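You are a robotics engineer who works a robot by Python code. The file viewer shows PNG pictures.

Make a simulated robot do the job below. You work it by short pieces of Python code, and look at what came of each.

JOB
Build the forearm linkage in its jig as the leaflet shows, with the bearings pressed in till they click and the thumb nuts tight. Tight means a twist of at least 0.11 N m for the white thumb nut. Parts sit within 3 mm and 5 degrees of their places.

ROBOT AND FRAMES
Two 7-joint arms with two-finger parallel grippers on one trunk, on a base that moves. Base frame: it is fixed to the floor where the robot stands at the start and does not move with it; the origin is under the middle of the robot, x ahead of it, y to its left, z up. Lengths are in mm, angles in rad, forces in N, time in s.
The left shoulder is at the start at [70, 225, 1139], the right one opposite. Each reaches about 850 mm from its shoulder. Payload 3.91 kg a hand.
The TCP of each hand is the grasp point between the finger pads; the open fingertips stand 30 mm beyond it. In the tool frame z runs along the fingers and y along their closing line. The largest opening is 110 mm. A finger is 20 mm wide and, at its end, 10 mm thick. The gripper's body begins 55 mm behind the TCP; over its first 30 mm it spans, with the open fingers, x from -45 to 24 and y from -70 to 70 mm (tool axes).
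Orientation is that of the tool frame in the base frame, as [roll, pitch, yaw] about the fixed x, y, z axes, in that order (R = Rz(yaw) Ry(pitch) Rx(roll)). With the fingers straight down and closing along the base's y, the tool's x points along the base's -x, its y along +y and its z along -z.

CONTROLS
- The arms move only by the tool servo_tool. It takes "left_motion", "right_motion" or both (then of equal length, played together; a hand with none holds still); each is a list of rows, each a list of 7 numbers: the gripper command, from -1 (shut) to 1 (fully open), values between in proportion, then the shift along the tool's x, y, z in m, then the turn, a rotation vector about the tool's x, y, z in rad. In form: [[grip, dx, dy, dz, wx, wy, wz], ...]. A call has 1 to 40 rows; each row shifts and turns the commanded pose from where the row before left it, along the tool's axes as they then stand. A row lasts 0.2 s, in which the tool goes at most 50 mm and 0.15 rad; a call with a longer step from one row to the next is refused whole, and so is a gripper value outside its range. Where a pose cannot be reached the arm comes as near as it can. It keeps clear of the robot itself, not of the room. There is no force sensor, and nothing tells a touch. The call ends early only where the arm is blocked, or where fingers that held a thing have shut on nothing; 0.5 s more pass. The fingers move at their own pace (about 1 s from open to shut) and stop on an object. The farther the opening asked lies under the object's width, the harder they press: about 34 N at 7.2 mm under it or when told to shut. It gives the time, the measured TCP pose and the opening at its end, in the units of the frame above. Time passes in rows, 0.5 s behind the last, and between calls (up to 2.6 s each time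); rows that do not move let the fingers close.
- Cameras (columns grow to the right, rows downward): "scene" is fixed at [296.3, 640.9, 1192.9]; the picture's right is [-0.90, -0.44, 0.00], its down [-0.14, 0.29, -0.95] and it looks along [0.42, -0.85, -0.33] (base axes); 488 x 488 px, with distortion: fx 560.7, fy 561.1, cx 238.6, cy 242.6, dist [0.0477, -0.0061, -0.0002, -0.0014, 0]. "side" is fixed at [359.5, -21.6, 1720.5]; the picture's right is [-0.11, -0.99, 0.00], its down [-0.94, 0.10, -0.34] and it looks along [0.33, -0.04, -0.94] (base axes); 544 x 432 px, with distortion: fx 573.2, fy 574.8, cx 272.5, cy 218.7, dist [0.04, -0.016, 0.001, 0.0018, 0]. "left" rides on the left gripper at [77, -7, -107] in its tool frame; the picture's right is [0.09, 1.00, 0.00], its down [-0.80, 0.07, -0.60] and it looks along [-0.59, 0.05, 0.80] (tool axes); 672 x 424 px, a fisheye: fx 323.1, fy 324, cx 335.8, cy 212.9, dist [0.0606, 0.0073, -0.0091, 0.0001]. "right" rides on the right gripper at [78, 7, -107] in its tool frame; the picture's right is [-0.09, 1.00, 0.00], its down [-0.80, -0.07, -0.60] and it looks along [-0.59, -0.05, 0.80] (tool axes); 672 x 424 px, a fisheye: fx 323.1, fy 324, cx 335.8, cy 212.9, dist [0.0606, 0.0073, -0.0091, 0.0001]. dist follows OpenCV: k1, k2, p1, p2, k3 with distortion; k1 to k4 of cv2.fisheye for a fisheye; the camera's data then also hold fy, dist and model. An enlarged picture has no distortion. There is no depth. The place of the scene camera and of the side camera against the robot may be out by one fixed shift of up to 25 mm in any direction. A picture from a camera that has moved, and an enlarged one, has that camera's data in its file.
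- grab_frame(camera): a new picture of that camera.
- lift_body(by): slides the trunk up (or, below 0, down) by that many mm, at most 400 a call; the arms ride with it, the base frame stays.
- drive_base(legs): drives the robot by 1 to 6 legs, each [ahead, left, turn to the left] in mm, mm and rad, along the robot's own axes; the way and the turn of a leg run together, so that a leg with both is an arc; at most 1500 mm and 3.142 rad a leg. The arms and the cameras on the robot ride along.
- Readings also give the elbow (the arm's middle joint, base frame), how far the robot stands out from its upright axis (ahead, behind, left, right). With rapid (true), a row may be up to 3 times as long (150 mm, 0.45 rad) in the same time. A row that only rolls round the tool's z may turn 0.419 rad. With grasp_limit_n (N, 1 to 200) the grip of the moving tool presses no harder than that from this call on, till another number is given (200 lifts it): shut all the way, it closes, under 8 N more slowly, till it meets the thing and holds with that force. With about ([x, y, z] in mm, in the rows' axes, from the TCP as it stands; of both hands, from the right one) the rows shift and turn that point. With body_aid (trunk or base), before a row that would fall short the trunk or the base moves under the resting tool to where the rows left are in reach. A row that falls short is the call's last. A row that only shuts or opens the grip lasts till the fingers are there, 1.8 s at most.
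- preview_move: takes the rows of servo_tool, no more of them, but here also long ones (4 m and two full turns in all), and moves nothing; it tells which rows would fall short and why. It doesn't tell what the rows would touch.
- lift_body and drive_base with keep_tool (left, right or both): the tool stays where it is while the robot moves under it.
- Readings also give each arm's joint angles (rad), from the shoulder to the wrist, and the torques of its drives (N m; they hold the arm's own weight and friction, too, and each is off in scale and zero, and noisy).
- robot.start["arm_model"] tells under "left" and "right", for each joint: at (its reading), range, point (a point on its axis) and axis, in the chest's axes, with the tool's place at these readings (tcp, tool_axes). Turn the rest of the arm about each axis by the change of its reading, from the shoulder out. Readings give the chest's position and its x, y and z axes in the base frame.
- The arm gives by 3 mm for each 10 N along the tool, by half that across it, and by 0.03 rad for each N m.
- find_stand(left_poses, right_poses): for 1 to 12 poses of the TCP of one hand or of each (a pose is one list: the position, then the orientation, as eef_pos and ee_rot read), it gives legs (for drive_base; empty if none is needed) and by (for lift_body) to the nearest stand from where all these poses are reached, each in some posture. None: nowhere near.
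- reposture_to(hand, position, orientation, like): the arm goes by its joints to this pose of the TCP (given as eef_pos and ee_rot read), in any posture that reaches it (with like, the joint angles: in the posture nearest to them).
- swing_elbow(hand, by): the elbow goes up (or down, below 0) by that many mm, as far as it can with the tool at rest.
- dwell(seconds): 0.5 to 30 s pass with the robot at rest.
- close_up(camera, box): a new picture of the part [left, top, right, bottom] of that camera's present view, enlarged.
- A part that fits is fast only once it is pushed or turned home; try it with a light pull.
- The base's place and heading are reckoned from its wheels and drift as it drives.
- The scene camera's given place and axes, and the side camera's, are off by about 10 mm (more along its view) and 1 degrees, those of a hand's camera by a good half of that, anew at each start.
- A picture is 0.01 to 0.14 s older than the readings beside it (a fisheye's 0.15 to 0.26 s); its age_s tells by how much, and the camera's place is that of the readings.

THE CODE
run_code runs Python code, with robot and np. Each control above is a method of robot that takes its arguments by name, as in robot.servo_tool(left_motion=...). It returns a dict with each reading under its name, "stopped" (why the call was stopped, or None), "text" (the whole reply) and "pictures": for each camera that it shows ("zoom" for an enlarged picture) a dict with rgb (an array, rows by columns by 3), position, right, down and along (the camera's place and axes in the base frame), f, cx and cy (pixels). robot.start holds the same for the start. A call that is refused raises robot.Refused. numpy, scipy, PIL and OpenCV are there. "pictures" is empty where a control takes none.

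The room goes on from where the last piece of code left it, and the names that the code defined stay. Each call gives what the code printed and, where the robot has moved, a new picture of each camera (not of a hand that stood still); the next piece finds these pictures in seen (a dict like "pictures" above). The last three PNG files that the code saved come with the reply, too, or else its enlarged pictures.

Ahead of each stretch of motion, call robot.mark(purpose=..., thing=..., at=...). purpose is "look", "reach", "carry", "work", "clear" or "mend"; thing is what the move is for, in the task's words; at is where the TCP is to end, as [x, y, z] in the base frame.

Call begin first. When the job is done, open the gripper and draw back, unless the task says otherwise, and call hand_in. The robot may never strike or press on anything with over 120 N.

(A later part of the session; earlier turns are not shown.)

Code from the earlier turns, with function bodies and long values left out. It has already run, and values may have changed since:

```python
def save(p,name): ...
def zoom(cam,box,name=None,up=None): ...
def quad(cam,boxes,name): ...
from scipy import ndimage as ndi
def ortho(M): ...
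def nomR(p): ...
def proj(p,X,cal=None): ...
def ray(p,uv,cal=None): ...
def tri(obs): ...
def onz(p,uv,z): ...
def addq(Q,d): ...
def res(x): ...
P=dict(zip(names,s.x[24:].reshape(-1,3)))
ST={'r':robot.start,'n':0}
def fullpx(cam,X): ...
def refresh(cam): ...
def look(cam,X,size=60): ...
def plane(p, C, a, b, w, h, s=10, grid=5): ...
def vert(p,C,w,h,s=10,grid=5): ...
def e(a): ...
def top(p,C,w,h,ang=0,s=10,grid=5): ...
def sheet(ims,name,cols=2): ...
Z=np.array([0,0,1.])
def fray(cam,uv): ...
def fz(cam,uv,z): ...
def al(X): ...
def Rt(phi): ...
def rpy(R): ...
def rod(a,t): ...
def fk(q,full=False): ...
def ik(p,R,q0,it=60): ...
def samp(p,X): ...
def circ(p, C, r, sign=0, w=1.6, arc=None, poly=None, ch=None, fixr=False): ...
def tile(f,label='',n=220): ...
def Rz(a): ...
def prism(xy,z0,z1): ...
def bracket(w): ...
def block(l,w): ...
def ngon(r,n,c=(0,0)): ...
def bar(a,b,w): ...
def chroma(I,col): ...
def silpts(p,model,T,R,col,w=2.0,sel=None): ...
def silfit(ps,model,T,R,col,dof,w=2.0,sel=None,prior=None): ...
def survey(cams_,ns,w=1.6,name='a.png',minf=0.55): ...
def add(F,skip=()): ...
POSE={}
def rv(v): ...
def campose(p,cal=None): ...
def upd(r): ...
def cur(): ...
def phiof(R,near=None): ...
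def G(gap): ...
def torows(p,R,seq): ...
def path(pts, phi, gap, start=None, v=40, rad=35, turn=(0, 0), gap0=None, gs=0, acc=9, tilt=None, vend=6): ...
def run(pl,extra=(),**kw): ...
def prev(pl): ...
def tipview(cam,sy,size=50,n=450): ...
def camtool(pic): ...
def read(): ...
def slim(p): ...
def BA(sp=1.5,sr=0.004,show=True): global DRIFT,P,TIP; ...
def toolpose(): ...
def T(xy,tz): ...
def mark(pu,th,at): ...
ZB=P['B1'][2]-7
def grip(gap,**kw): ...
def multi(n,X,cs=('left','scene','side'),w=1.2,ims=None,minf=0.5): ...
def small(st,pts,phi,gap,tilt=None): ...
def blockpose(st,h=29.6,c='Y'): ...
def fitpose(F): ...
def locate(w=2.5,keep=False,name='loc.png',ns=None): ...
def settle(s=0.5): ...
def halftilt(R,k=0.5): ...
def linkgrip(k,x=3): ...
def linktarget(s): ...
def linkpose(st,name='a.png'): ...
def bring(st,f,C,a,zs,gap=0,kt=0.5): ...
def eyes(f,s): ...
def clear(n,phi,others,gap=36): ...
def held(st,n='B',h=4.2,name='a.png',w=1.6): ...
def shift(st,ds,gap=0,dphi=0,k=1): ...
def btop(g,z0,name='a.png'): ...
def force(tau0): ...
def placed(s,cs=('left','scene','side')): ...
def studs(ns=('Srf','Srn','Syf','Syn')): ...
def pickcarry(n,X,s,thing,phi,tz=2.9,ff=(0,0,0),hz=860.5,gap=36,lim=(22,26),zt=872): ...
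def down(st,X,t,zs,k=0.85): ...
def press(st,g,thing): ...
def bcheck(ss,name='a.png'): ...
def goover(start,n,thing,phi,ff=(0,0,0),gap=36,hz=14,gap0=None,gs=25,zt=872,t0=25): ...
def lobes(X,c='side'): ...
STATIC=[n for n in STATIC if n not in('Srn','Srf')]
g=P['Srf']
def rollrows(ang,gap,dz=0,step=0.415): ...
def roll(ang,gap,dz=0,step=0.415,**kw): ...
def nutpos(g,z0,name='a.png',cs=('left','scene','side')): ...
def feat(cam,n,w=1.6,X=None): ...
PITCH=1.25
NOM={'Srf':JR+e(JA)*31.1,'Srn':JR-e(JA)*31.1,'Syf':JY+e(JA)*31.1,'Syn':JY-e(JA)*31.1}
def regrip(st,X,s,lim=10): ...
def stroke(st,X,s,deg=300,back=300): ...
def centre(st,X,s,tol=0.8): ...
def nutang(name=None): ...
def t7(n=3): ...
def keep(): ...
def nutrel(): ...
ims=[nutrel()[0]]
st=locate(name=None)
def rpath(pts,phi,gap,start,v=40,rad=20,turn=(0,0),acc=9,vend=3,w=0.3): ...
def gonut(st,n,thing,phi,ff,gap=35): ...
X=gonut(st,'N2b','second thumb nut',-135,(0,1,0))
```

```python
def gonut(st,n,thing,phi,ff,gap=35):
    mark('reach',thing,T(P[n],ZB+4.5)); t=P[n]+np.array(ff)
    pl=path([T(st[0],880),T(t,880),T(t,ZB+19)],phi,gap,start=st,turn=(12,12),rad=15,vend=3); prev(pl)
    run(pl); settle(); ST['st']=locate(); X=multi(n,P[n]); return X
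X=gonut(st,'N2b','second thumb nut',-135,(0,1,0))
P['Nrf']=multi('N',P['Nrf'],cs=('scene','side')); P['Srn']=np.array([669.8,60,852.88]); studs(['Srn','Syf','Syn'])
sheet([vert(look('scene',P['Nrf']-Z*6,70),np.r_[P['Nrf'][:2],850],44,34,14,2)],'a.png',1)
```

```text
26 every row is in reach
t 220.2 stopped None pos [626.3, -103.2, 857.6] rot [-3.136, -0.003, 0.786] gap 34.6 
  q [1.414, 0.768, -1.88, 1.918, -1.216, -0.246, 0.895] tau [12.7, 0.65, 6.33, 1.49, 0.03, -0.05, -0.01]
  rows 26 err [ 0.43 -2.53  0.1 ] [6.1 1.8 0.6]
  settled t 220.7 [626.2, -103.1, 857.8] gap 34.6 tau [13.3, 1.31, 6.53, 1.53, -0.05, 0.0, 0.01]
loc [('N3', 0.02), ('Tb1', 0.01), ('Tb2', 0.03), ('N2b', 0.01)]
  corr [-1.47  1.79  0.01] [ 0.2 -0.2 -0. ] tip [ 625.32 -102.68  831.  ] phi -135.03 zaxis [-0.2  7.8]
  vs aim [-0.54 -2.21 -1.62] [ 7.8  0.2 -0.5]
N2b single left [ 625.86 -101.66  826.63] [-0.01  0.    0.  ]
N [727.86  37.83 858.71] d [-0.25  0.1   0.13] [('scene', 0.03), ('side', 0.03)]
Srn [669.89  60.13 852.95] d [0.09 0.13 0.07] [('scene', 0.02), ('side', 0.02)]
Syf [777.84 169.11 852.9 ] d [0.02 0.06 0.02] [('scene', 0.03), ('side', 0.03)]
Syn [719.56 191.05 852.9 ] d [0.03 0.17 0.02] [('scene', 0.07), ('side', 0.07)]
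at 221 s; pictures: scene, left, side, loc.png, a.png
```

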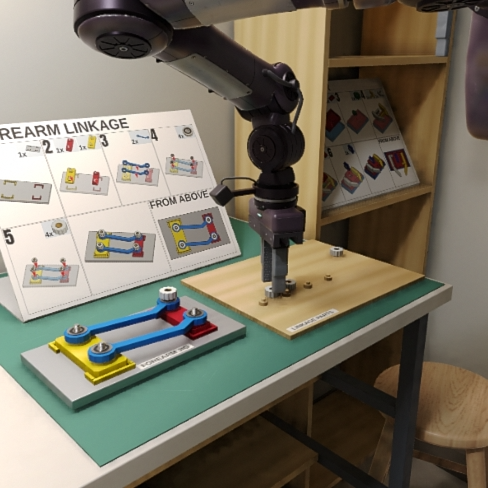

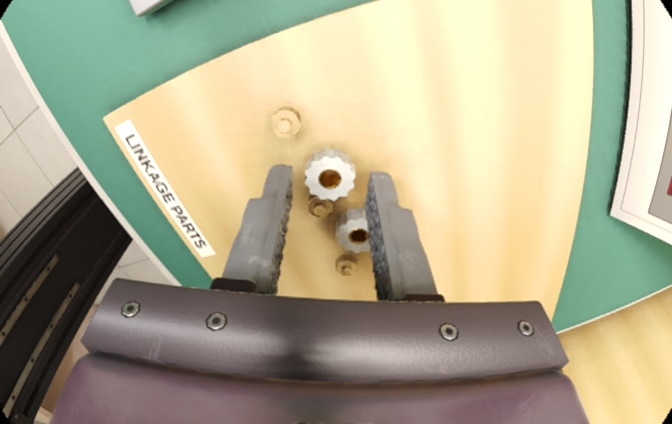

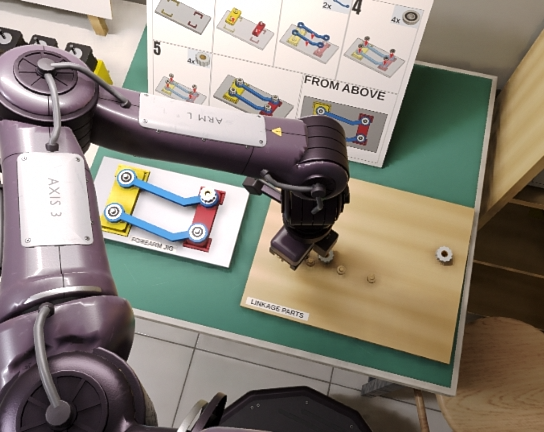

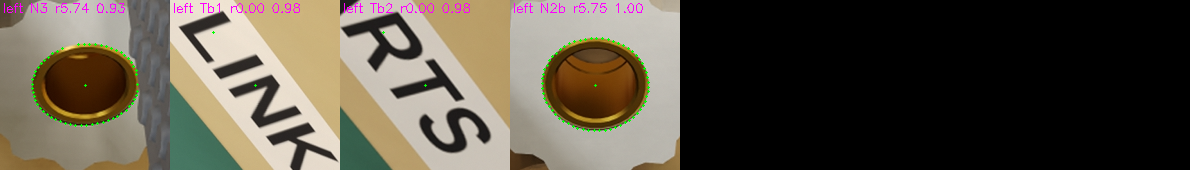

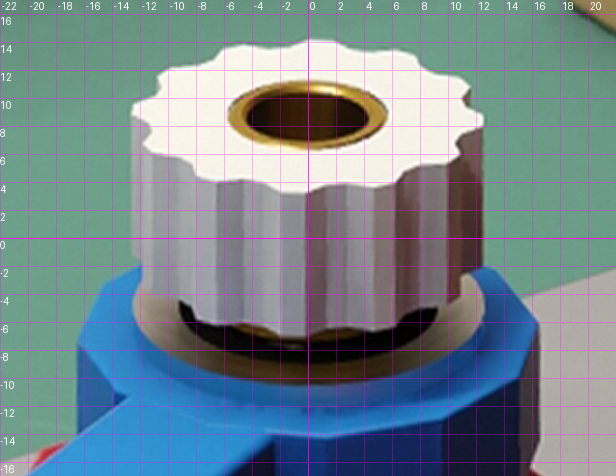

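```python
robot.mark(purpose='reach',thing='second thumb nut',at=list(map(float,T(X,ZB+4.5))))
_grip=grip
def nutcarry(n,X,s,thing,phi,ff):
    st=pickcarry(n,X,s,thing,phi,tz=4.5,ff=ff,hz=862.5,zt=878,gap=35); g=P[s]
    if not st: return None,None
    X=held(st,'N',8.7); print(X-g)
    st=down(st,X,g,(868.3,866.7)); X=held(st,'N',8.7); print(X-g); return st,X
st,X=nutcarry('N2b',X,'Srn','second thumb nut',-45,(0,-2,0)); g=P['Srn']
```

```text
t 221.5 stopped None pos [627.3, -102.6, 844.1] rot [3.139, 0.001, 0.786] gap 34.6 
  q [1.389, 0.771, -1.89, 1.901, -1.18, -0.271, 0.866] tau [12.75, 1.39, 6.46, 1.73, 0.05, -0.09, 0.02]
  rows 3 err [ 1.44 -0.94  1.1 ] [-6.5 -1.2  1.1]
t 222.7 stopped None pos [627.7, -103.1, 843.9] rot [3.141, 0.001, 0.788] gap 23.9 
  q [1.388, 0.768, -1.89, 1.895, -1.183, -0.265, 0.866] tau [12.96, 0.6, 6.38, 1.57, -0.02, -0.05, 0.04]
t 225.9 stopped None pos [669.1, 57.8, 887.8] rot [3.141, 0.008, 2.361] gap 23.9 
  q [1.449, 1.382, -1.852, 2.107, -1.225, -0.225, 2.032] tau [7.97, 2.03, 5.96, 1.63, 0.05, -0.06, 0.05]
  rows 14 err [-0.79 -0.33  0.41] [-5.2 -6.1  4.8]
  settled t 226.4 [668.8, 58.0, 887.9] gap 23.9 tau [8.56, 0.98, 6.2, 1.27, -0.04, 0.01, 0.03]
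loc [('N3', 0.08), ('N4', 0.15), ('Tj1', 0.05), ('Tj2', 0.02), ('Tb1', 0.01), ('Tb2', 0.02), ('Syf', 0.08), ('Syn', 0.04)]
  corr [-0.08  4.11  0.31] [ 0.5 -0.8 -0.4] tip [669.83  60.33 862.37] phi -44.80 zaxis [ 3.  -4.7]
  vs aim [-0.13  2.32 -0.13] [-4.7 -3.   3.4]
N [669.86  60.32 871.57] d [ 0.06 -0.06  0.5 ] [('left', 0.08), ('scene', 0.08)]
  in tool [-0.08 -0.   -9.2 ]
[-0.029  0.185 18.691]
t 227.1 stopped None pos [669.2, 57.1, 883.4] rot [3.141, 0.008, 2.36] gap 23.9 
  q [1.436, 1.372, -1.855, 2.096, -1.21, -0.232, 2.028] tau [8.13, 1.6, 6.04, 1.3, 0.07, -0.07, 0.05]
  rows 2 err [-0.58 -3.19  1.01] [-0.5 -3.1  0.4]
  settled t 227.6 [669.2, 57.3, 883.5] gap 23.9 tau [8.73, 1.98, 6.04, 1.3, 0.0, 0.03, 0.02]
loc [('N3', 0.06), ('N4', 0.08), ('Tj1', 0.03), ('Tj2', 0.04), ('Tb1', 0.01), ('Tb2', 0.05), ('Syf', 0.07), ('Syn', 0.02)]
  corr [-0.67  2.49 -0.37] [-0.8  0.5 -1.1] tip [669.98  58.85 857.29] phi -44.85 zaxis [ 2.8 -4.8]
  vs aim [ 0.13 -1.32 -0.21] [-0.1  0.2 -0.8]
N [670.06  58.85 866.48] d [ 0.11 -0.04  0.49] [('left', 0.13), ('scene', 0.13)]
  in tool [-0.11  0.05 -9.19]
[ 0.175 -1.281 13.605]
at 228 s; pictures: scene, left, side, loc.png, a.png
```

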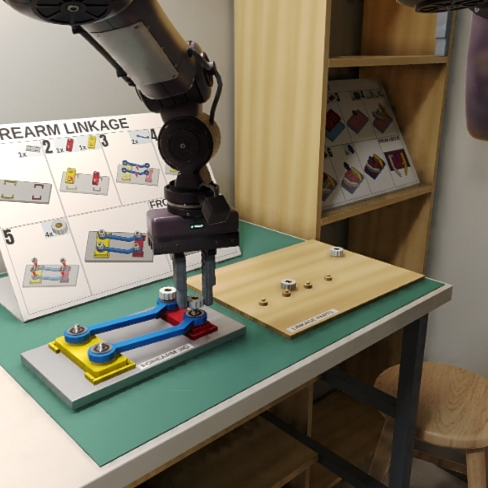

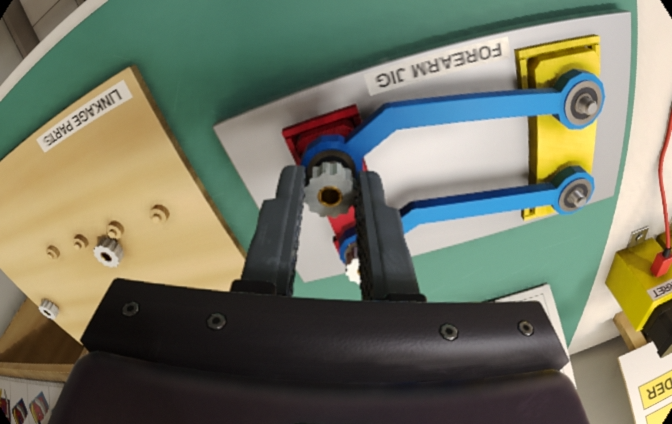

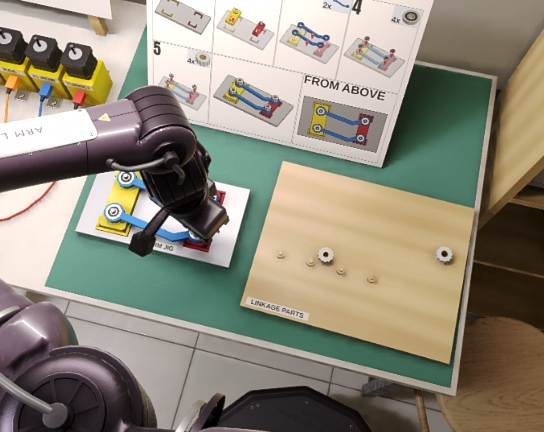

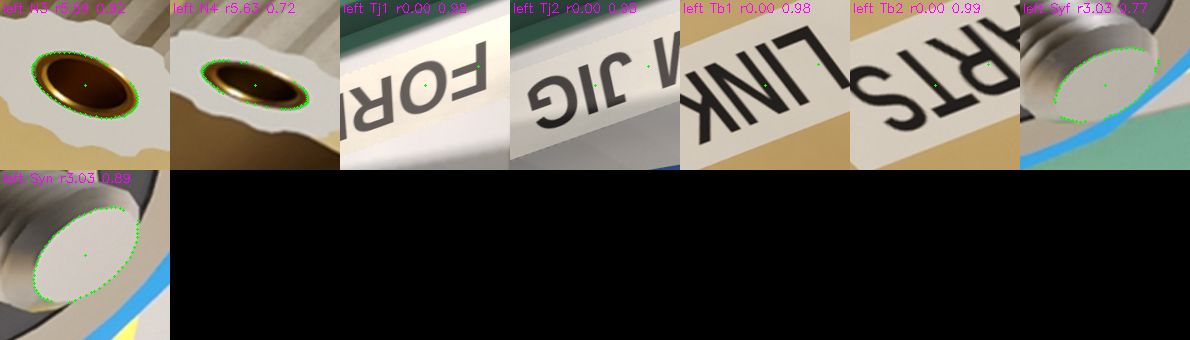

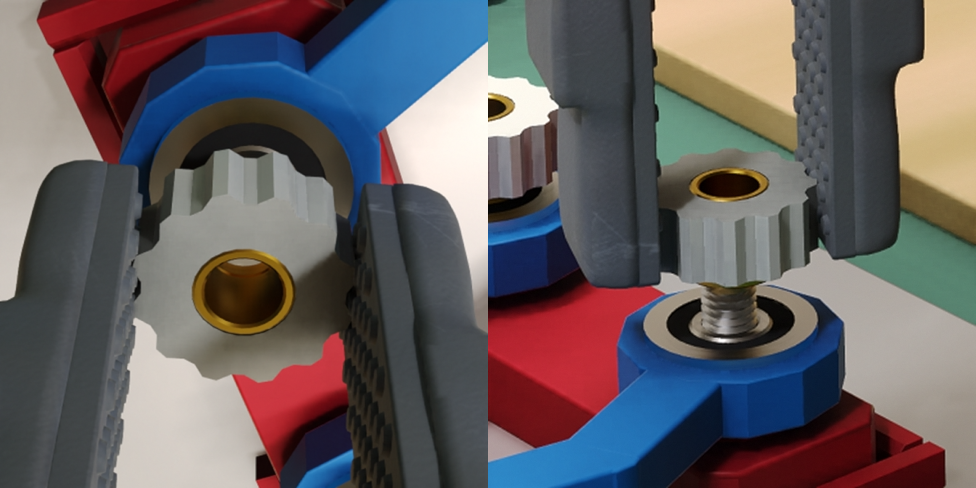

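```python
def setnut(st,X,s):
    g=P[s]; tau0=np.array(ST['r']['left_joint torques']); t=g*0.7+NOM[s]*0.3
    d=(t-X)*0.85; run(shift(st,[[d[0],d[1],z-X[2]] for z in(866.2,865,863,861.3)])); settle(); force(tau0)
    st=locate(name=None); X=held(st,'N',9.0); print(X-g); return st,X
def first(X,s,thing):
    mark('work',thing,T(P[s],849.5))
    roll(np.radians(270),0,0.6,grasp_limit_n=10); grip(33); roll(-np.radians(300),33); settle()
    st=locate(name=None); Y=nutpos(X,861.6); print('left %.2f'%(Y[2]-858.7)); return st,Y
st,X=setnut(st,X,'Srn')
if X[2]<863.2 and np.linalg.norm((X-g)[:2])<1.0: st,X=first(X,'Srn','second thumb nut')
```

```text
t 228.6 stopped None pos [669.5, 58.2, 879.1] rot [3.141, 0.008, 2.36] gap 23.9 
  q [1.426, 1.374, -1.861, 2.089, -1.197, -0.239, 2.018] tau [7.02, 2.52, 4.97, 1.21, -0.2, -0.19, 0.01]
  rows 4 err [-0.3  -1.76  2.11] [-0.4 -3.2  1.1]
  settled t 229.1 [669.5, 58.2, 879.1] gap 23.9 tau [7.33, 2.36, 4.99, 0.92, -0.33, -0.06, 0.02]
  Fz -4.7 F3 [-0.8  1.  -3.5] Jz [ 0.27  0.01  0.25  0.06  0.   -0.   -0.  ] dt [-1.4   0.38 -1.05 -0.38 -0.33 -0.09  0.  ]
loc [('N3', 0.09), ('N4', 0.06), ('Tj1', 0.04), ('Tj2', 0.04), ('Tb1', 0.01), ('Tb2', 0.03), ('Syf', 0.13), ('Syn', 0.0)]
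  corr [ 0.02  1.9  -0.16] [-0.2 -0.9 -1.2] tip [669.97  60.45 853.26] phi -44.88 zaxis [ 2.3 -4.7]
  vs aim [0.12 0.61 1.16] [ 0.1  0.5 -0.5]
N [670.02  60.46 862.54] d [ 0.07 -0.03  0.27] [('left', 0.09), ('scene', 0.09)]
  in tool [-0.07  0.03 -9.27]
[0.131 0.332 9.658]
t 232.1 stopped None pos [670.6, 59.0, 878.2] rot [-3.133, -0.008, -2.357] gap 23.7 
  q [1.627, 1.361, -2.086, 2.093, -1.147, -0.213, -2.693] tau [8.45, 0.44, 5.89, 0.66, -0.45, -0.26, 0.01]
t 233.6 stopped None pos [671.0, 58.6, 878.0] rot [-3.13, 0.0, -2.355] gap 32.7 
  q [1.627, 1.356, -2.086, 2.094, -1.148, -0.222, -2.686] tau [8.44, -0.83, 6.37, 0.79, -0.05, 0.09, 0.05]
t 236.8 stopped None pos [669.8, 57.3, 877.5] rot [-3.138, 0.006, 2.883] gap 32.7 
  q [1.405, 1.37, -1.84, 2.086, -1.197, -0.241, 2.539] tau [7.83, 1.19, 5.88, 1.35, 0.13, 0.09, 0.09]
  settled t 237.3 [669.6, 57.0, 877.0] gap 32.7 tau [8.45, 2.53, 6.07, 1.66, -0.01, -0.02, 0.0]
loc [('N3', 0.03), ('Tj1', 0.04), ('Tj2', 0.04), ('Syf', 0.11), ('Syn', 0.15)]
  corr [ 0.08 -0.01 -0.41] [ 1.3  0.6 -0.8] tip [670.43  59.53 851.38] phi -14.82 zaxis [-1.3 -3.7]
N [669.98  60.23 861.52] d [-0.03 -0.24 -0.08] [('left', 0.08), ('scene', 0.09), ('side', 0.04)]
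left 2.82
at 237 s; pictures: scene, left, side, a.png
```

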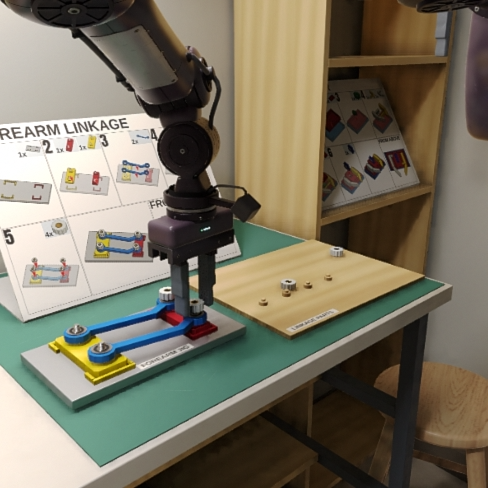

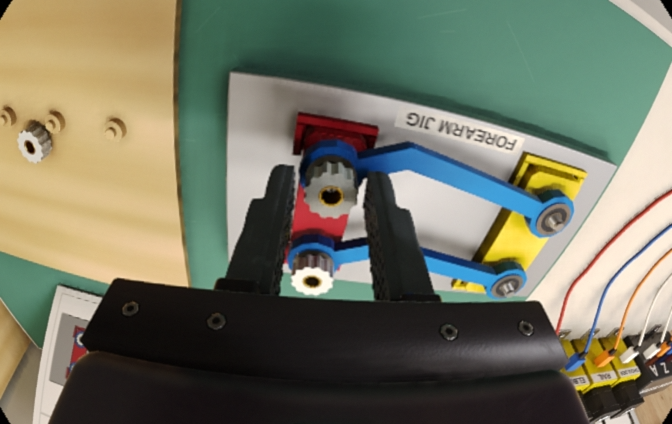

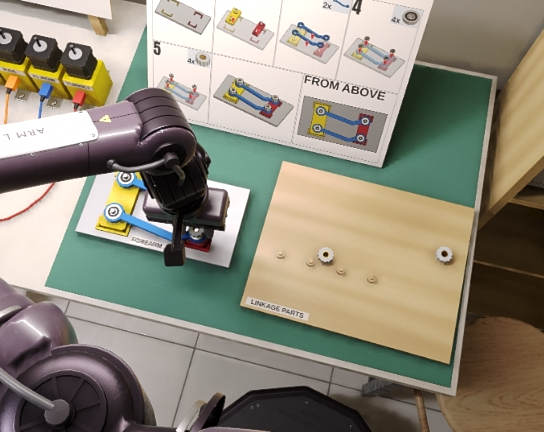

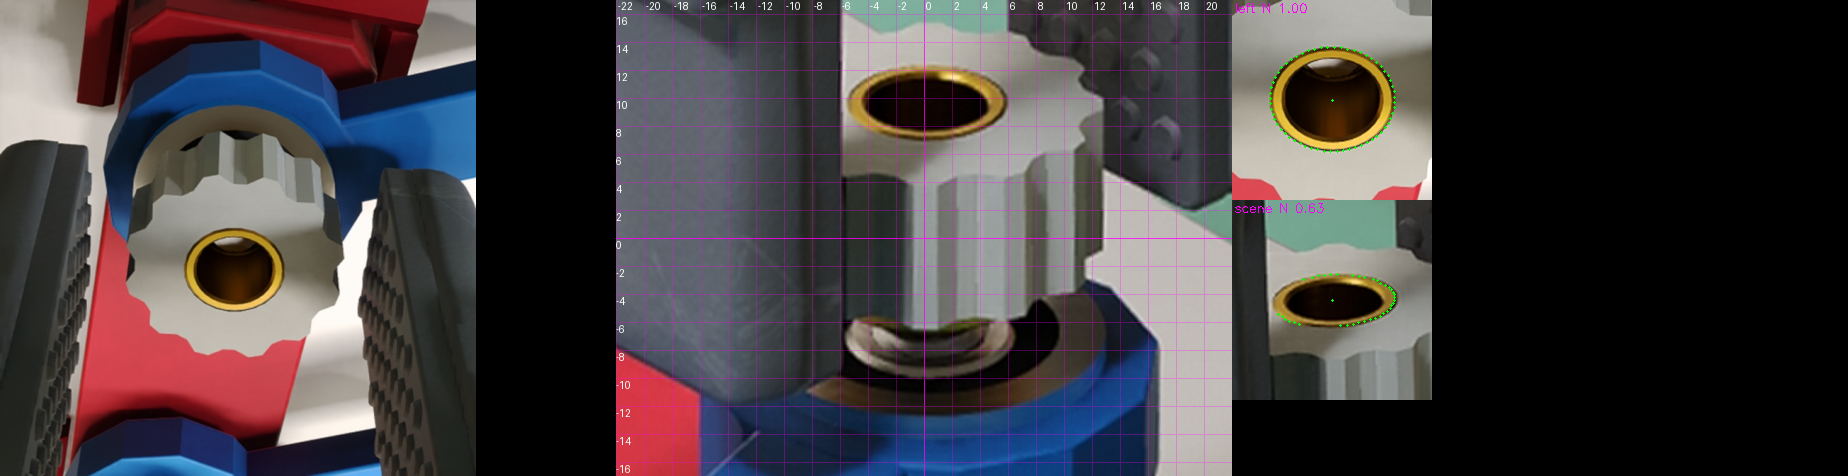

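```python
def stroke(st,X,s,deg=270,back=270):
    st=centre(st,X,s,1.0); r=grip(0,grasp_limit_n=10)
    if not 22<r['left_finger_gap']<26: raise Exception('grip odd')
    roll(np.radians(deg),0,PITCH*deg/360)
    grip(33); roll(-np.radians(back),33); settle()
    st=locate(name=None); Y=nutpos(X,X[2]-PITCH*deg/360); print('  NUT went down %.2f, left %.2f'%(X[2]-Y[2],Y[2]-858.7))
    if not 0.65<X[2]-Y[2]<1.25: raise Exception('advance odd')
    return st,Y
def final(st,X,s):
    st=centre(st,X,s,1.0); r=grip(0,grasp_limit_n=10)
    if not 22<r['left_finger_gap']<26: raise Exception('grip odd')
    ST['nz']=858.7; ims=[]
    roll(np.radians(255),0,0.85)
    for a in (22,):
        roll(np.radians(a),0,0,step=0.13,grasp_limit_n=20); t7(1); ims.append(nutrel()[0])
    sheet(ims,'b.png',2)
st,X=stroke(st,X,'Srn'); st,X=stroke(st,X,'Srn'); final(st,X,'Srn')
```

```text
off [-0.43  0.48  0.  ] depth 10.1
t 238.8 stopped None pos [670.2, 56.8, 877.6] rot [-3.141, 0.006, 2.882] gap 23.8 
  q [1.405, 1.368, -1.838, 2.086, -1.201, -0.244, 2.541] tau [7.99, 2.75, 5.87, 1.68, -0.31, 0.03, 0.0]
t 241.9 stopped None pos [670.4, 58.6, 876.9] rot [-3.135, -0.007, -1.829] gap 23.8 
  q [1.63, 1.356, -2.094, 2.093, -1.141, -0.218, -2.162] tau [7.34, 0.15, 5.4, 1.14, -0.17, 0.1, 0.01]
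t 243.0 stopped None pos [670.4, 57.6, 875.5] rot [-3.136, -0.007, -1.83] gap 33.0 
  q [1.627, 1.351, -2.094, 2.089, -1.141, -0.216, -2.161] tau [8.08, -0.56, 6.12, 1.0, 0.06, 0.04, 0.09]
t 246.0 stopped None pos [670.6, 57.5, 875.7] rot [-3.14, 0.003, 2.888] gap 33.0 
  q [1.449, 1.36, -1.894, 2.08, -1.187, -0.237, 2.548] tau [8.84, 2.01, 6.22, 1.6, -0.04, 0.06, 0.01]
  settled t 246.5 [670.6, 57.4, 875.8] gap 33.0 tau [8.59, 1.87, 6.09, 1.25, 0.01, 0.02, -0.02]
loc [('N3', 0.02), ('Tj1', 0.03), ('Tj2', 0.02), ('Syf', 0.07), ('Syn', 0.09)]
  corr [ 0.96 -0.11  0.63] [-1.1  2.  -1.3] tip [670.62  59.99 850.74] phi -14.69 zaxis [-0.7 -1.5]
N [670.07  60.15 860.63] d [ 0.09 -0.08  0.05] [('left', 0.09), ('scene', 0.13), ('side', 0.05)]
  NUT went down 0.89, left 1.93
  off [-0.56 -0.02  0.  ] depth 9.9
t 248.3 stopped None pos [670.5, 57.5, 875.8] rot [-3.134, 0.003, 2.885] gap 24.0 
  q [1.447, 1.368, -1.894, 2.082, -1.18, -0.236, 2.538] tau [8.01, 2.12, 5.85, 1.58, -0.16, 0.12, 0.04]
t 251.2 stopped None pos [669.1, 58.6, 875.1] rot [-3.134, -0.003, -1.836] gap 24.0 
  q [1.607, 1.354, -2.075, 2.091, -1.143, -0.227, -2.168] tau [8.04, 0.61, 6.08, 1.44, -0.3, 0.01, 0.02]
t 251.9 stopped None pos [669.1, 58.8, 876.6] rot [-3.134, -0.005, -1.826] gap 32.7 
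  q [1.606, 1.356, -2.073, 2.091, -1.145, -0.225, -2.159] tau [8.89, -0.69, 6.15, 1.23, 0.0, -0.03, 0.08]
t 254.8 stopped None pos [669.5, 58.7, 874.9] rot [-3.139, 0.001, 2.885] gap 32.7 
  q [1.449, 1.365, -1.899, 2.08, -1.182, -0.237, 2.539] tau [8.72, 1.73, 6.26, 1.59, -0.11, 0.07, 0.0]
  settled t 255.3 [669.2, 58.5, 875.1] gap 32.7 tau [8.17, 1.0, 6.05, 1.21, -0.02, 0.0, -0.02]
loc [('N3', 0.03), ('Tj1', 0.02), ('Tj2', 0.03), ('Syf', 0.12), ('Syn', 0.09)]
  corr [ 0.2   0.52 -1.4 ] [0.1 0.7 1.6] tip [669.57  60.94 849.81] phi -15.00 zaxis [-2.4 -3.6]
N [670.02  60.26 859.66] d [-0.04  0.1  -0.03] [('left', 0.09), ('scene', 0.11), ('side', 0.02)]
  NUT went down 0.97, left 0.96
  off [ 0.45 -0.92  0.  ] depth 9.9
t 255.6 stopped None pos [670.3, 57.3, 875.7] rot [-3.137, -0.001, 2.88] gap 32.7 
  q [1.449, 1.363, -1.897, 2.08, -1.182, -0.237, 2.536] tau [8.96, 1.12, 6.19, 1.09, -0.12, 0.09, 0.04]
  rows 1 err [ 0.27 -2.9   0.5 ] [-0.6 -0.2  0.3]
  settled t 256.1 [670.6, 56.8, 876.0] gap 32.7 tau [8.77, 1.22, 6.12, 1.26, -0.03, 0.04, 0.05]
loc [('N3', 0.02), ('Tj1', 0.02), ('Tj2', 0.03), ('Syf', 0.11), ('Syn', 0.12)]
  corr [0.03 0.91 0.39] [ 0.1  0.6 -1.4] tip [669.83  60.2  850.06] phi -15.07 zaxis [-2.7 -3. ]
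  vs aim [-0.14  0.07 -0.25] [ 0.6  0.3 -1.2]
  now [-0.192  0.176]
t 257.2 stopped None pos [668.2, 57.1, 876.5] rot [-3.141, 0.001, 2.88] gap 23.9 
  q [1.447, 1.36, -1.895, 2.08, -1.183, -0.239, 2.539] tau [8.22, 2.17, 6.13, 1.33, 0.05, -0.01, 0.01]
t 260.3 stopped None pos [669.7, 57.0, 874.2] rot [-3.141, -0.007, -1.567] gap 23.8 
  q [1.597, 1.349, -2.065, 2.082, -1.143, -0.218, -1.902] tau [8.85, -0.85, 6.54, 1.3, 0.39, -0.05, 0.06]
t 261.3 stopped None pos [669.9, 57.2, 875.1] rot [-3.142, -0.003, -1.938] gap 23.9 
  q [1.593, 1.344, -2.061, 2.08, -1.148, -0.216, -2.271] tau [9.03, -0.54, 6.94, 1.25, 0.36, -0.16, -0.27]
  settled t 261.8 [669.9, 57.2, 875.2] gap 23.9 tau [9.69, -0.71, 6.69, 1.22, 0.29, -0.16, -0.21]
  tau7 [-0.27, -0.21] -0.24
  lobe vs hand 21.6  vs room 0.4  amp 0.71
at 262 s; pictures: scene, left, side, a.png, b.png
```

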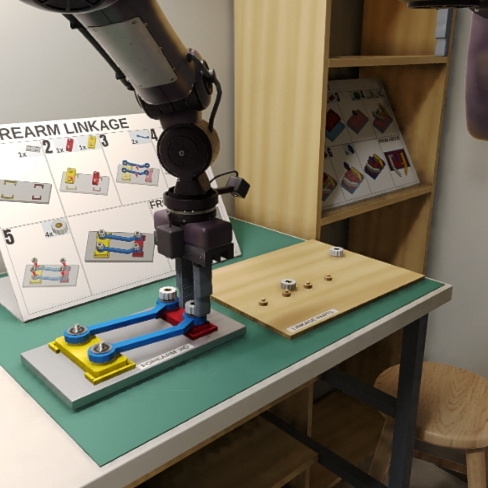

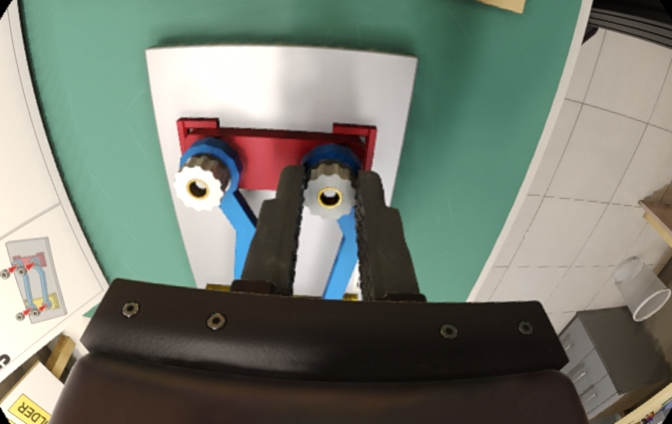

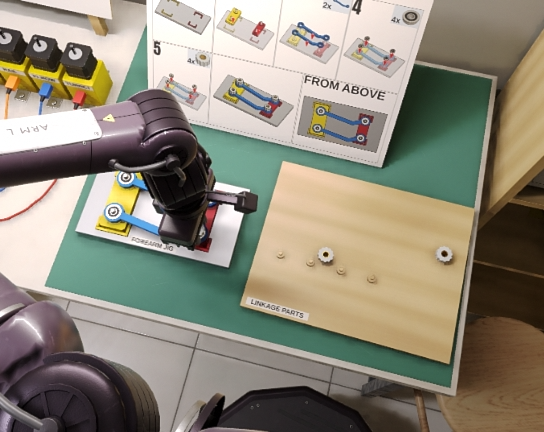

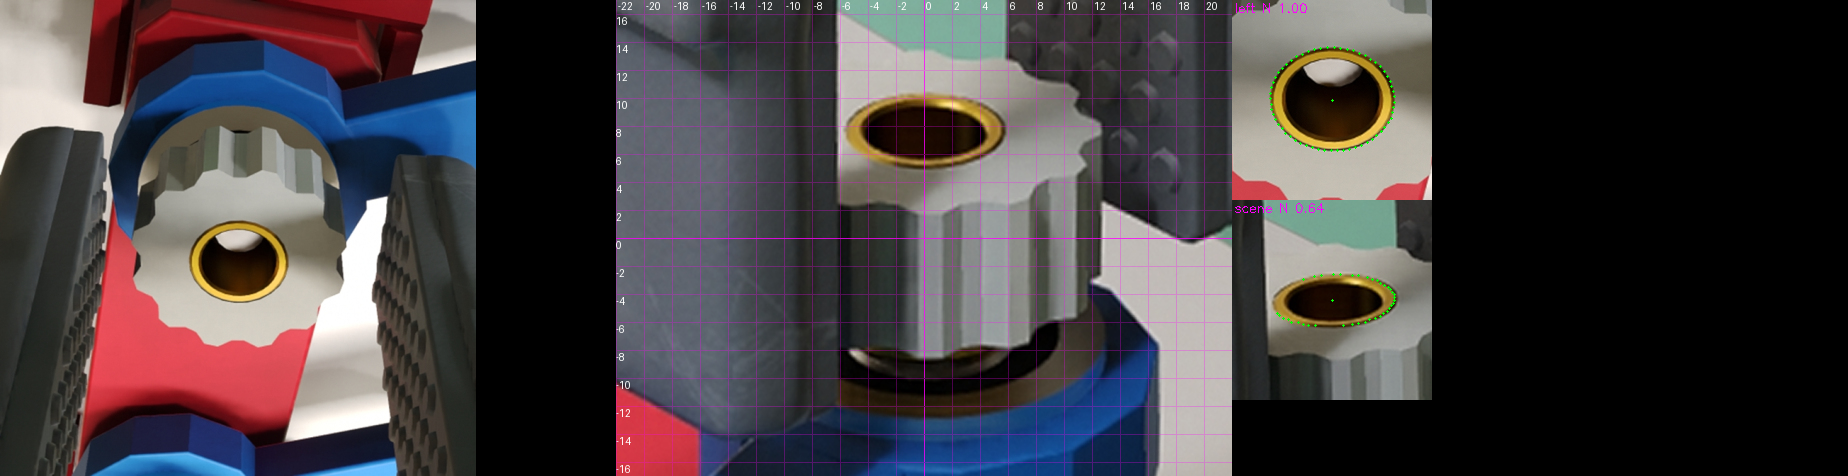

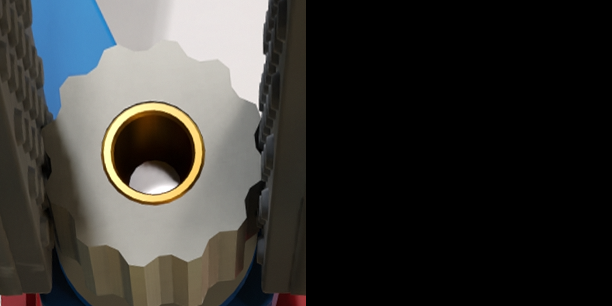

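```python
def letgo(s,thing):
    mark('clear',thing,T(P[s],880)); grip(35); settle(); keep(); return locate(name=None)
st=letgo('Srn','second thumb nut'); P['Nrn']=np.r_[X[:2],858.7]
print(multi('N3',P['N3'],cs=('scene','side')),lobes(P['N3']))
X=gonut(st,'N3','third thumb nut',-88.7,(0.3,2,0))
for n in('Nrf','Nrn'): P[n]=multi('N',P[n],cs=('scene','side'))
studs(['Syf','Syn'])
sheet([vert(look('scene',P[n]-Z*6,70),np.r_[P[n][:2],850],44,34,14,2) for n in('Nrf','Nrn')],'a.png',2)
```

```text
t 263.1 stopped None pos [671.8, 57.8, 874.1] rot [-3.135, 0.002, -1.948] gap 34.6 
  q [1.592, 1.342, -2.061, 2.08, -1.147, -0.227, -2.276] tau [8.15, 0.38, 5.98, 1.11, 0.08, 0.03, -0.01]
  settled t 263.6 [671.7, 57.9, 874.0] gap 34.6 tau [8.59, -0.03, 6.09, 1.17, 0.0, 0.0, 0.05]
loc [('Tj1', 0.0)]
  corr [-0.58  0.81  0.8 ] [0.4 0.1 0.2] tip [670.85  57.71 850.27] phi -291.54 zaxis [ 6.  -1.5]
N3 [ 614.65 -139.83  826.53] d [ 0.14 -0.1  -0.15] [('scene', 0.04), ('side', 0.04)]
[ 614.65  -139.832  826.531] (np.float64(16.351126449440123), np.float64(29.369197572849163))
27 every row is in reach
t 269.4 stopped None pos [613.8, -138.3, 856.5] rot [-3.14, 0.003, 1.592] gap 34.6 
  q [1.422, 0.658, -1.874, 1.874, -1.22, -0.23, 1.766] tau [13.31, 0.67, 6.45, 1.64, 0.07, -0.05, -0.02]
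  rows 27 err [-1.01 -0.56 -1.  ] [-3.   1.5 -1.5]
  settled t 269.9 [613.7, -138.2, 856.6] gap 34.6 tau [13.6, 1.03, 6.63, 1.29, -0.02, 0.0, 0.0]
loc [('N3', 0.0), ('Tb2', 0.0)]
  corr [-0.6   0.92 -0.39] [ 0.2  0.1 -0. ] tip [ 613.18 -136.48  831.64] phi -89.14 zaxis [-3.7 -1.5]
  vs aim [-1.54  1.3  -0.97] [-1.5  3.7 -7.7]
N3 [ 614.57 -139.71  826.63] d [ 0.06  0.03 -0.05] [('left', 0.08), ('scene', 0.08)]
N [728.4   37.6  858.72] d [ 0.54 -0.23  0.01] [('scene', 0.04), ('side', 0.04)]
N [670.34  59.85 858.78] d [ 0.31 -0.4   0.08] [('scene', 0.01), ('side', 0.01)]
Syf [777.87 169.24 852.91] d [0.03 0.13 0.03] [('scene', 0.03), ('side', 0.03)]
Syn single scene [719.73 191.08 852.88] [0.17 0.03 0.  ]
at 270 s; pictures: scene, left, side, loc.png, a.png
```

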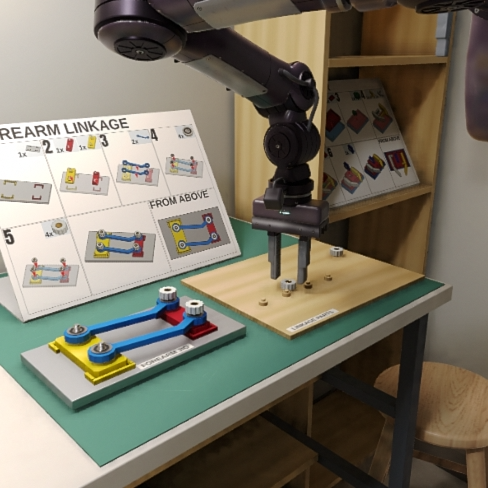

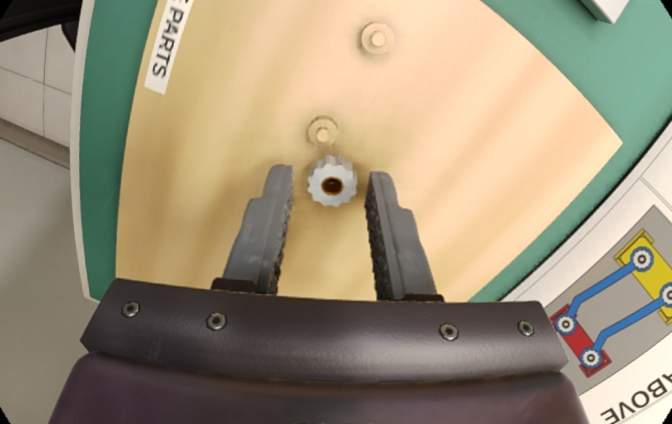

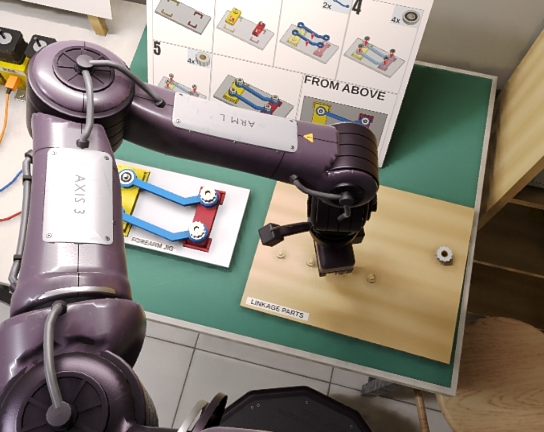

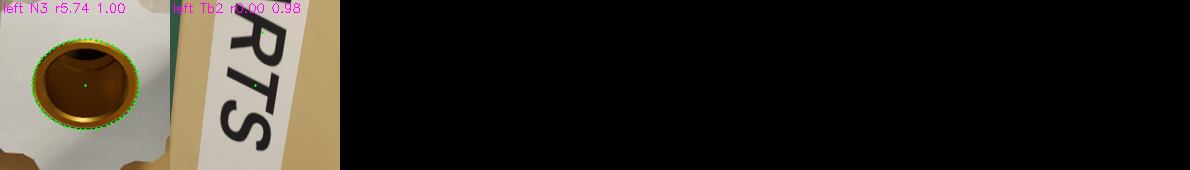

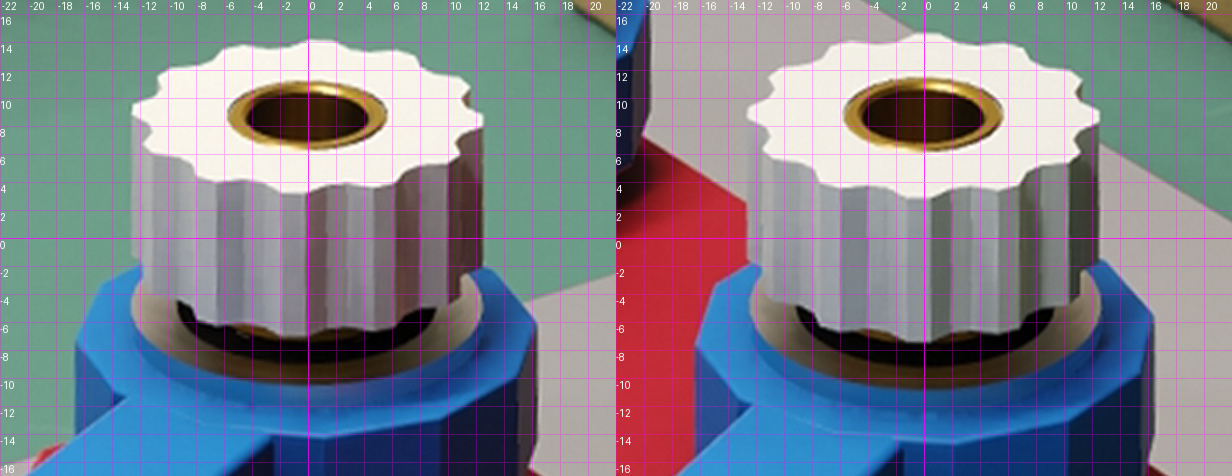

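```python
STATIC+=['Nrf','Nrn']
_locate=locate
def upmov():
    for n in STATIC:
        if n in('Nrf','Nrn','Nyf','Nyn','Syf','Syn'):
            fs=[feat(c,n,1.2) for c in('scene','side')]
            if all(f and f['frac']>0.6 for f in fs):
                Y=tri([(f['p'],f['uv']) for f in fs])
                if abs(Y[2]-P[n][2])<0.4: P[n]=Y
def locate(**kw): upmov(); return _locate(**kw)
ST['pphi']=-88.7
st,X=nutcarry('N3',X,'Syf','third thumb nut',-45,(0,-1.5,0)); g=P['Syf']; ST['pphi']=None
```

```text
t 270.8 stopped None pos [614.8, -140.3, 844.3] rot [-3.141, 0.004, 1.596] gap 34.6 
  q [1.398, 0.639, -1.883, 1.836, -1.197, -0.243, 1.752] tau [13.46, 0.27, 6.57, 1.27, 0.05, -0.06, 0.01]
  rows 3 err [ 0.23 -0.59  1.3 ] [-3.2 -1.4  2.5]
t 272.0 stopped None pos [615.8, -141.7, 845.2] rot [-3.14, 0.0, 1.597] gap 23.7 
  q [1.398, 0.635, -1.881, 1.831, -1.199, -0.237, 1.751] tau [13.91, -0.06, 6.76, 1.31, -0.04, 0.0, 0.06]
t 275.7 stopped None pos [775.8, 166.4, 887.2] rot [3.14, 0.005, 2.358] gap 23.7 
  q [1.522, 1.496, -1.885, 1.707, -1.204, -0.052, 1.543] tau [7.88, 0.36, 7.12, 0.18, -0.05, -0.07, 0.06]
  rows 14 err [-2.07 -1.34 -0.19] [-2.4 -4.7  1.8]
  settled t 276.2 [775.7, 166.3, 887.2] gap 23.7 tau [8.2, 0.77, 7.18, -0.02, -0.04, -0.01, 0.04]
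loc [('Tj1', 0.01), ('Tj2', 0.03), ('Syn', 0.01), ('Nrf', 0.04), ('Nrn', 0.04)]
  corr [-0.92  2.03 -1.43] [ 0.7 -0.1 -0.7] tip [777.47 169.47 861.86] phi -44.93 zaxis [ 0.7 -2. ]
  vs aim [-0.42  1.78 -0.64] [-2.  -0.7  1.2]
N [777.67 169.31 870.3 ] d [ 0.2  -0.17 -0.26] [('left', 0.12), ('scene', 0.12)]
  in tool [-0.27  0.02 -8.44]
[-0.202  0.074 17.424]
t 276.8 stopped None pos [778.7, 167.2, 886.1] rot [-3.141, 0.003, 2.358] gap 23.7 
  q [1.515, 1.489, -1.888, 1.7, -1.196, -0.052, 1.543] tau [8.19, 0.93, 7.04, 0.13, 0.08, -0.03, 0.01]
  rows 2 err [ 1.07 -2.26  2.95] [-0.5 -1.   0.6]
  settled t 277.3 [778.7, 167.1, 886.2] gap 23.7 tau [8.56, 1.31, 7.02, 0.16, 0.0, -0.01, 0.04]
loc [('Tj1', 0.01), ('Tj2', 0.01), ('Syn', 0.01), ('Nrf', 0.03), ('Nrn', 0.05)]
  corr [-0.19  2.44 -1.64] [ 0.3 -0.4  0.1] tip [778.18 169.1  858.92] phi -44.95 zaxis [-0.1 -2.5]
  vs aim [ 0.56 -0.29  0.67] [-0.4  0.9 -0.3]
N [778.18 169.11 867.75] d [-0.   -0.01  0.13] [('left', 0.11), ('scene', 0.11)]
  in tool [-0.01 -0.01 -8.83]
[ 0.307 -0.128 14.871]
at 277 s; pictures: scene, left, side, loc.png, a.png
```

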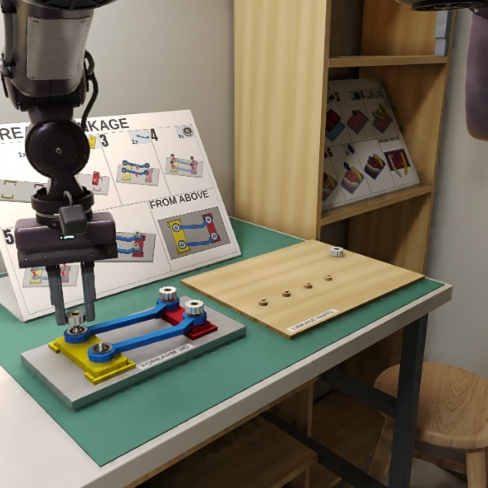

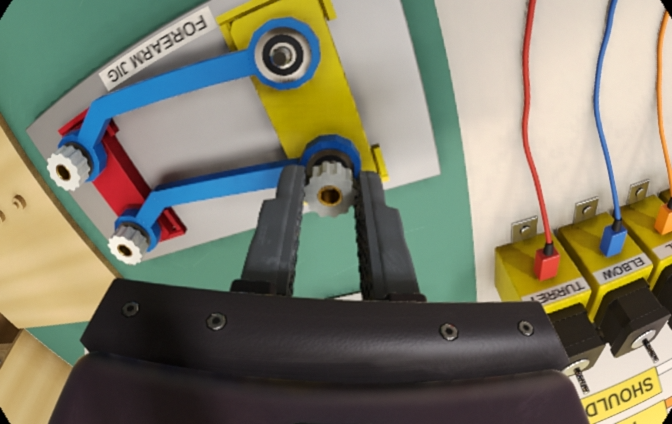

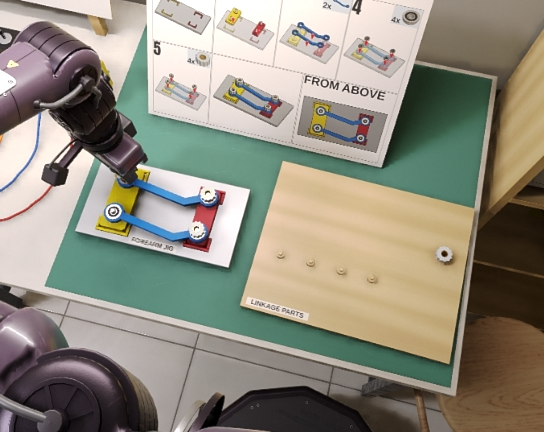

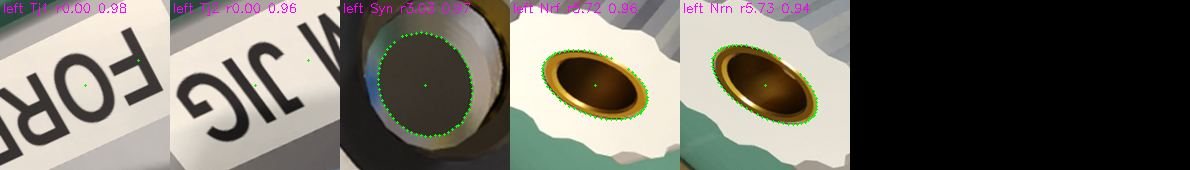

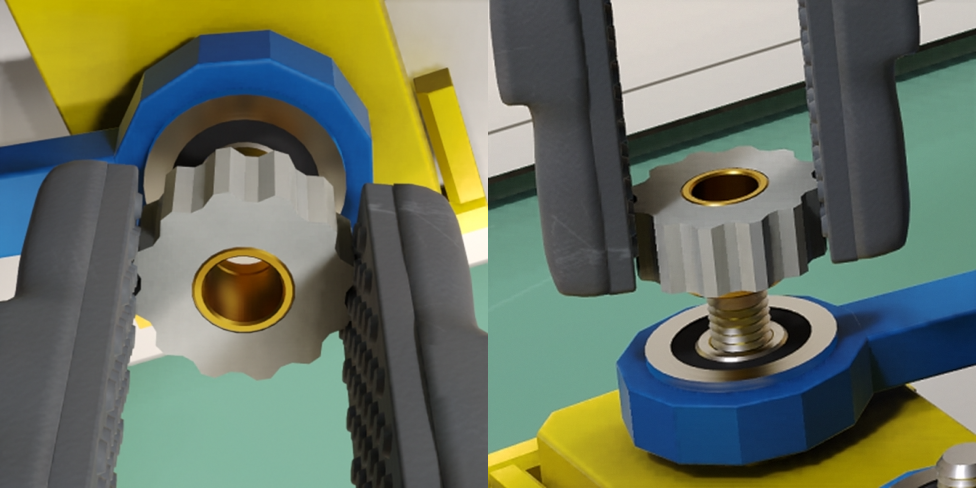

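```python
STATIC.remove('Syf')
def first(X,s,thing,deg=240,back=270):
    mark('work',thing,T(P[s],849.5))
    roll(np.radians(deg),0,0.55,grasp_limit_n=10); grip(33); roll(-np.radians(back),33); settle()
    st=locate(name=None); Y=nutpos(X,862.5-PITCH*deg/360); print('left %.2f'%(Y[2]-858.7)); return st,Y
st,X=setnut(st,X,'Syf')
if X[2]<863.2 and np.linalg.norm((X-g)[:2])<1.0: st,X=first(X,'Syf','third thumb nut')
```

```text
t 278.3 stopped None pos [777.3, 166.3, 880.9] rot [3.141, 0.003, 2.358] gap 23.7 
  q [1.503, 1.482, -1.894, 1.693, -1.178, -0.052, 1.541] tau [7.08, 0.33, 6.25, -0.01, 0.17, 0.18, -0.01]
  rows 4 err [-0.54 -3.06  3.54] [ 0.8 -2.7  0.9]
  settled t 278.8 [777.3, 166.3, 880.9] gap 23.7 tau [7.57, 0.89, 6.08, 0.18, 0.22, 0.08, 0.05]
  Fz -3.3 F3 [ 0.9 -0.4 -4.4] Jz [ 0.31  0.02  0.29  0.01  0.   -0.   -0.  ] dt [-0.99 -0.42 -0.94  0.02  0.22  0.09  0.01]
loc [('Tj1', 0.01), ('Tj2', 0.02), ('Syn', 0.01), ('Nrf', 0.05), ('Nrn', 0.05)]
  corr [-0.51  1.84  0.09] [-1.7 -0.7 -1.4] tip [777.68 169.29 853.85] phi -44.94 zaxis [ 0.  -1.9]
  vs aim [-0.16 -0.03  1.37] [ 0.6 -0.2  0.1]
N [777.85 169.15 862.38] d [ 0.17 -0.15 -0.46] [('left', 0.09), ('scene', 0.09)]
  in tool [-0.23  0.01 -8.54]
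[-0.025 -0.087  9.505]
t 281.6 stopped None pos [777.8, 165.4, 879.2] rot [3.141, -0.004, -1.831] gap 24.1 
  q [1.604, 1.475, -2.009, 1.688, -1.162, -0.04, -2.644] tau [6.82, 0.0, 5.89, -0.23, 0.11, -0.01, -0.02]
t 282.3 stopped None pos [776.2, 167.0, 875.5] rot [3.14, -0.005, -1.831] gap 32.5 
  q [1.6, 1.475, -2.012, 1.686, -1.157, -0.038, -2.646] tau [8.36, 0.25, 6.87, 0.38, 0.04, -0.04, 0.05]
t 285.1 stopped None pos [777.8, 165.4, 875.9] rot [3.141, 0.003, 2.885] gap 32.5 
  q [1.449, 1.477, -1.848, 1.688, -1.171, -0.061, 2.066] tau [8.11, 1.44, 7.02, -0.11, -0.12, 0.07, -0.03]
  settled t 285.6 [777.6, 165.4, 875.8] gap 32.5 tau [8.58, 2.31, 6.88, 0.01, 0.0, 0.02, -0.03]
loc [('Syn', 0.01), ('Nrf', 0.02), ('Nrn', 0.07)]
  corr [ 0.23  0.69 -1.6 ] [ 0.4 -0.5 -0.2] tip [778.06 169.1  850.74] phi -14.98 zaxis [-0.4 -1.5]
N [777.85 169.2  861.6 ] d [ 0.01  0.05 -0.06] [('left', 0.14), ('scene', 0.11), ('side', 0.03)]
left 2.90
at 286 s; pictures: scene, left, side, a.png
```

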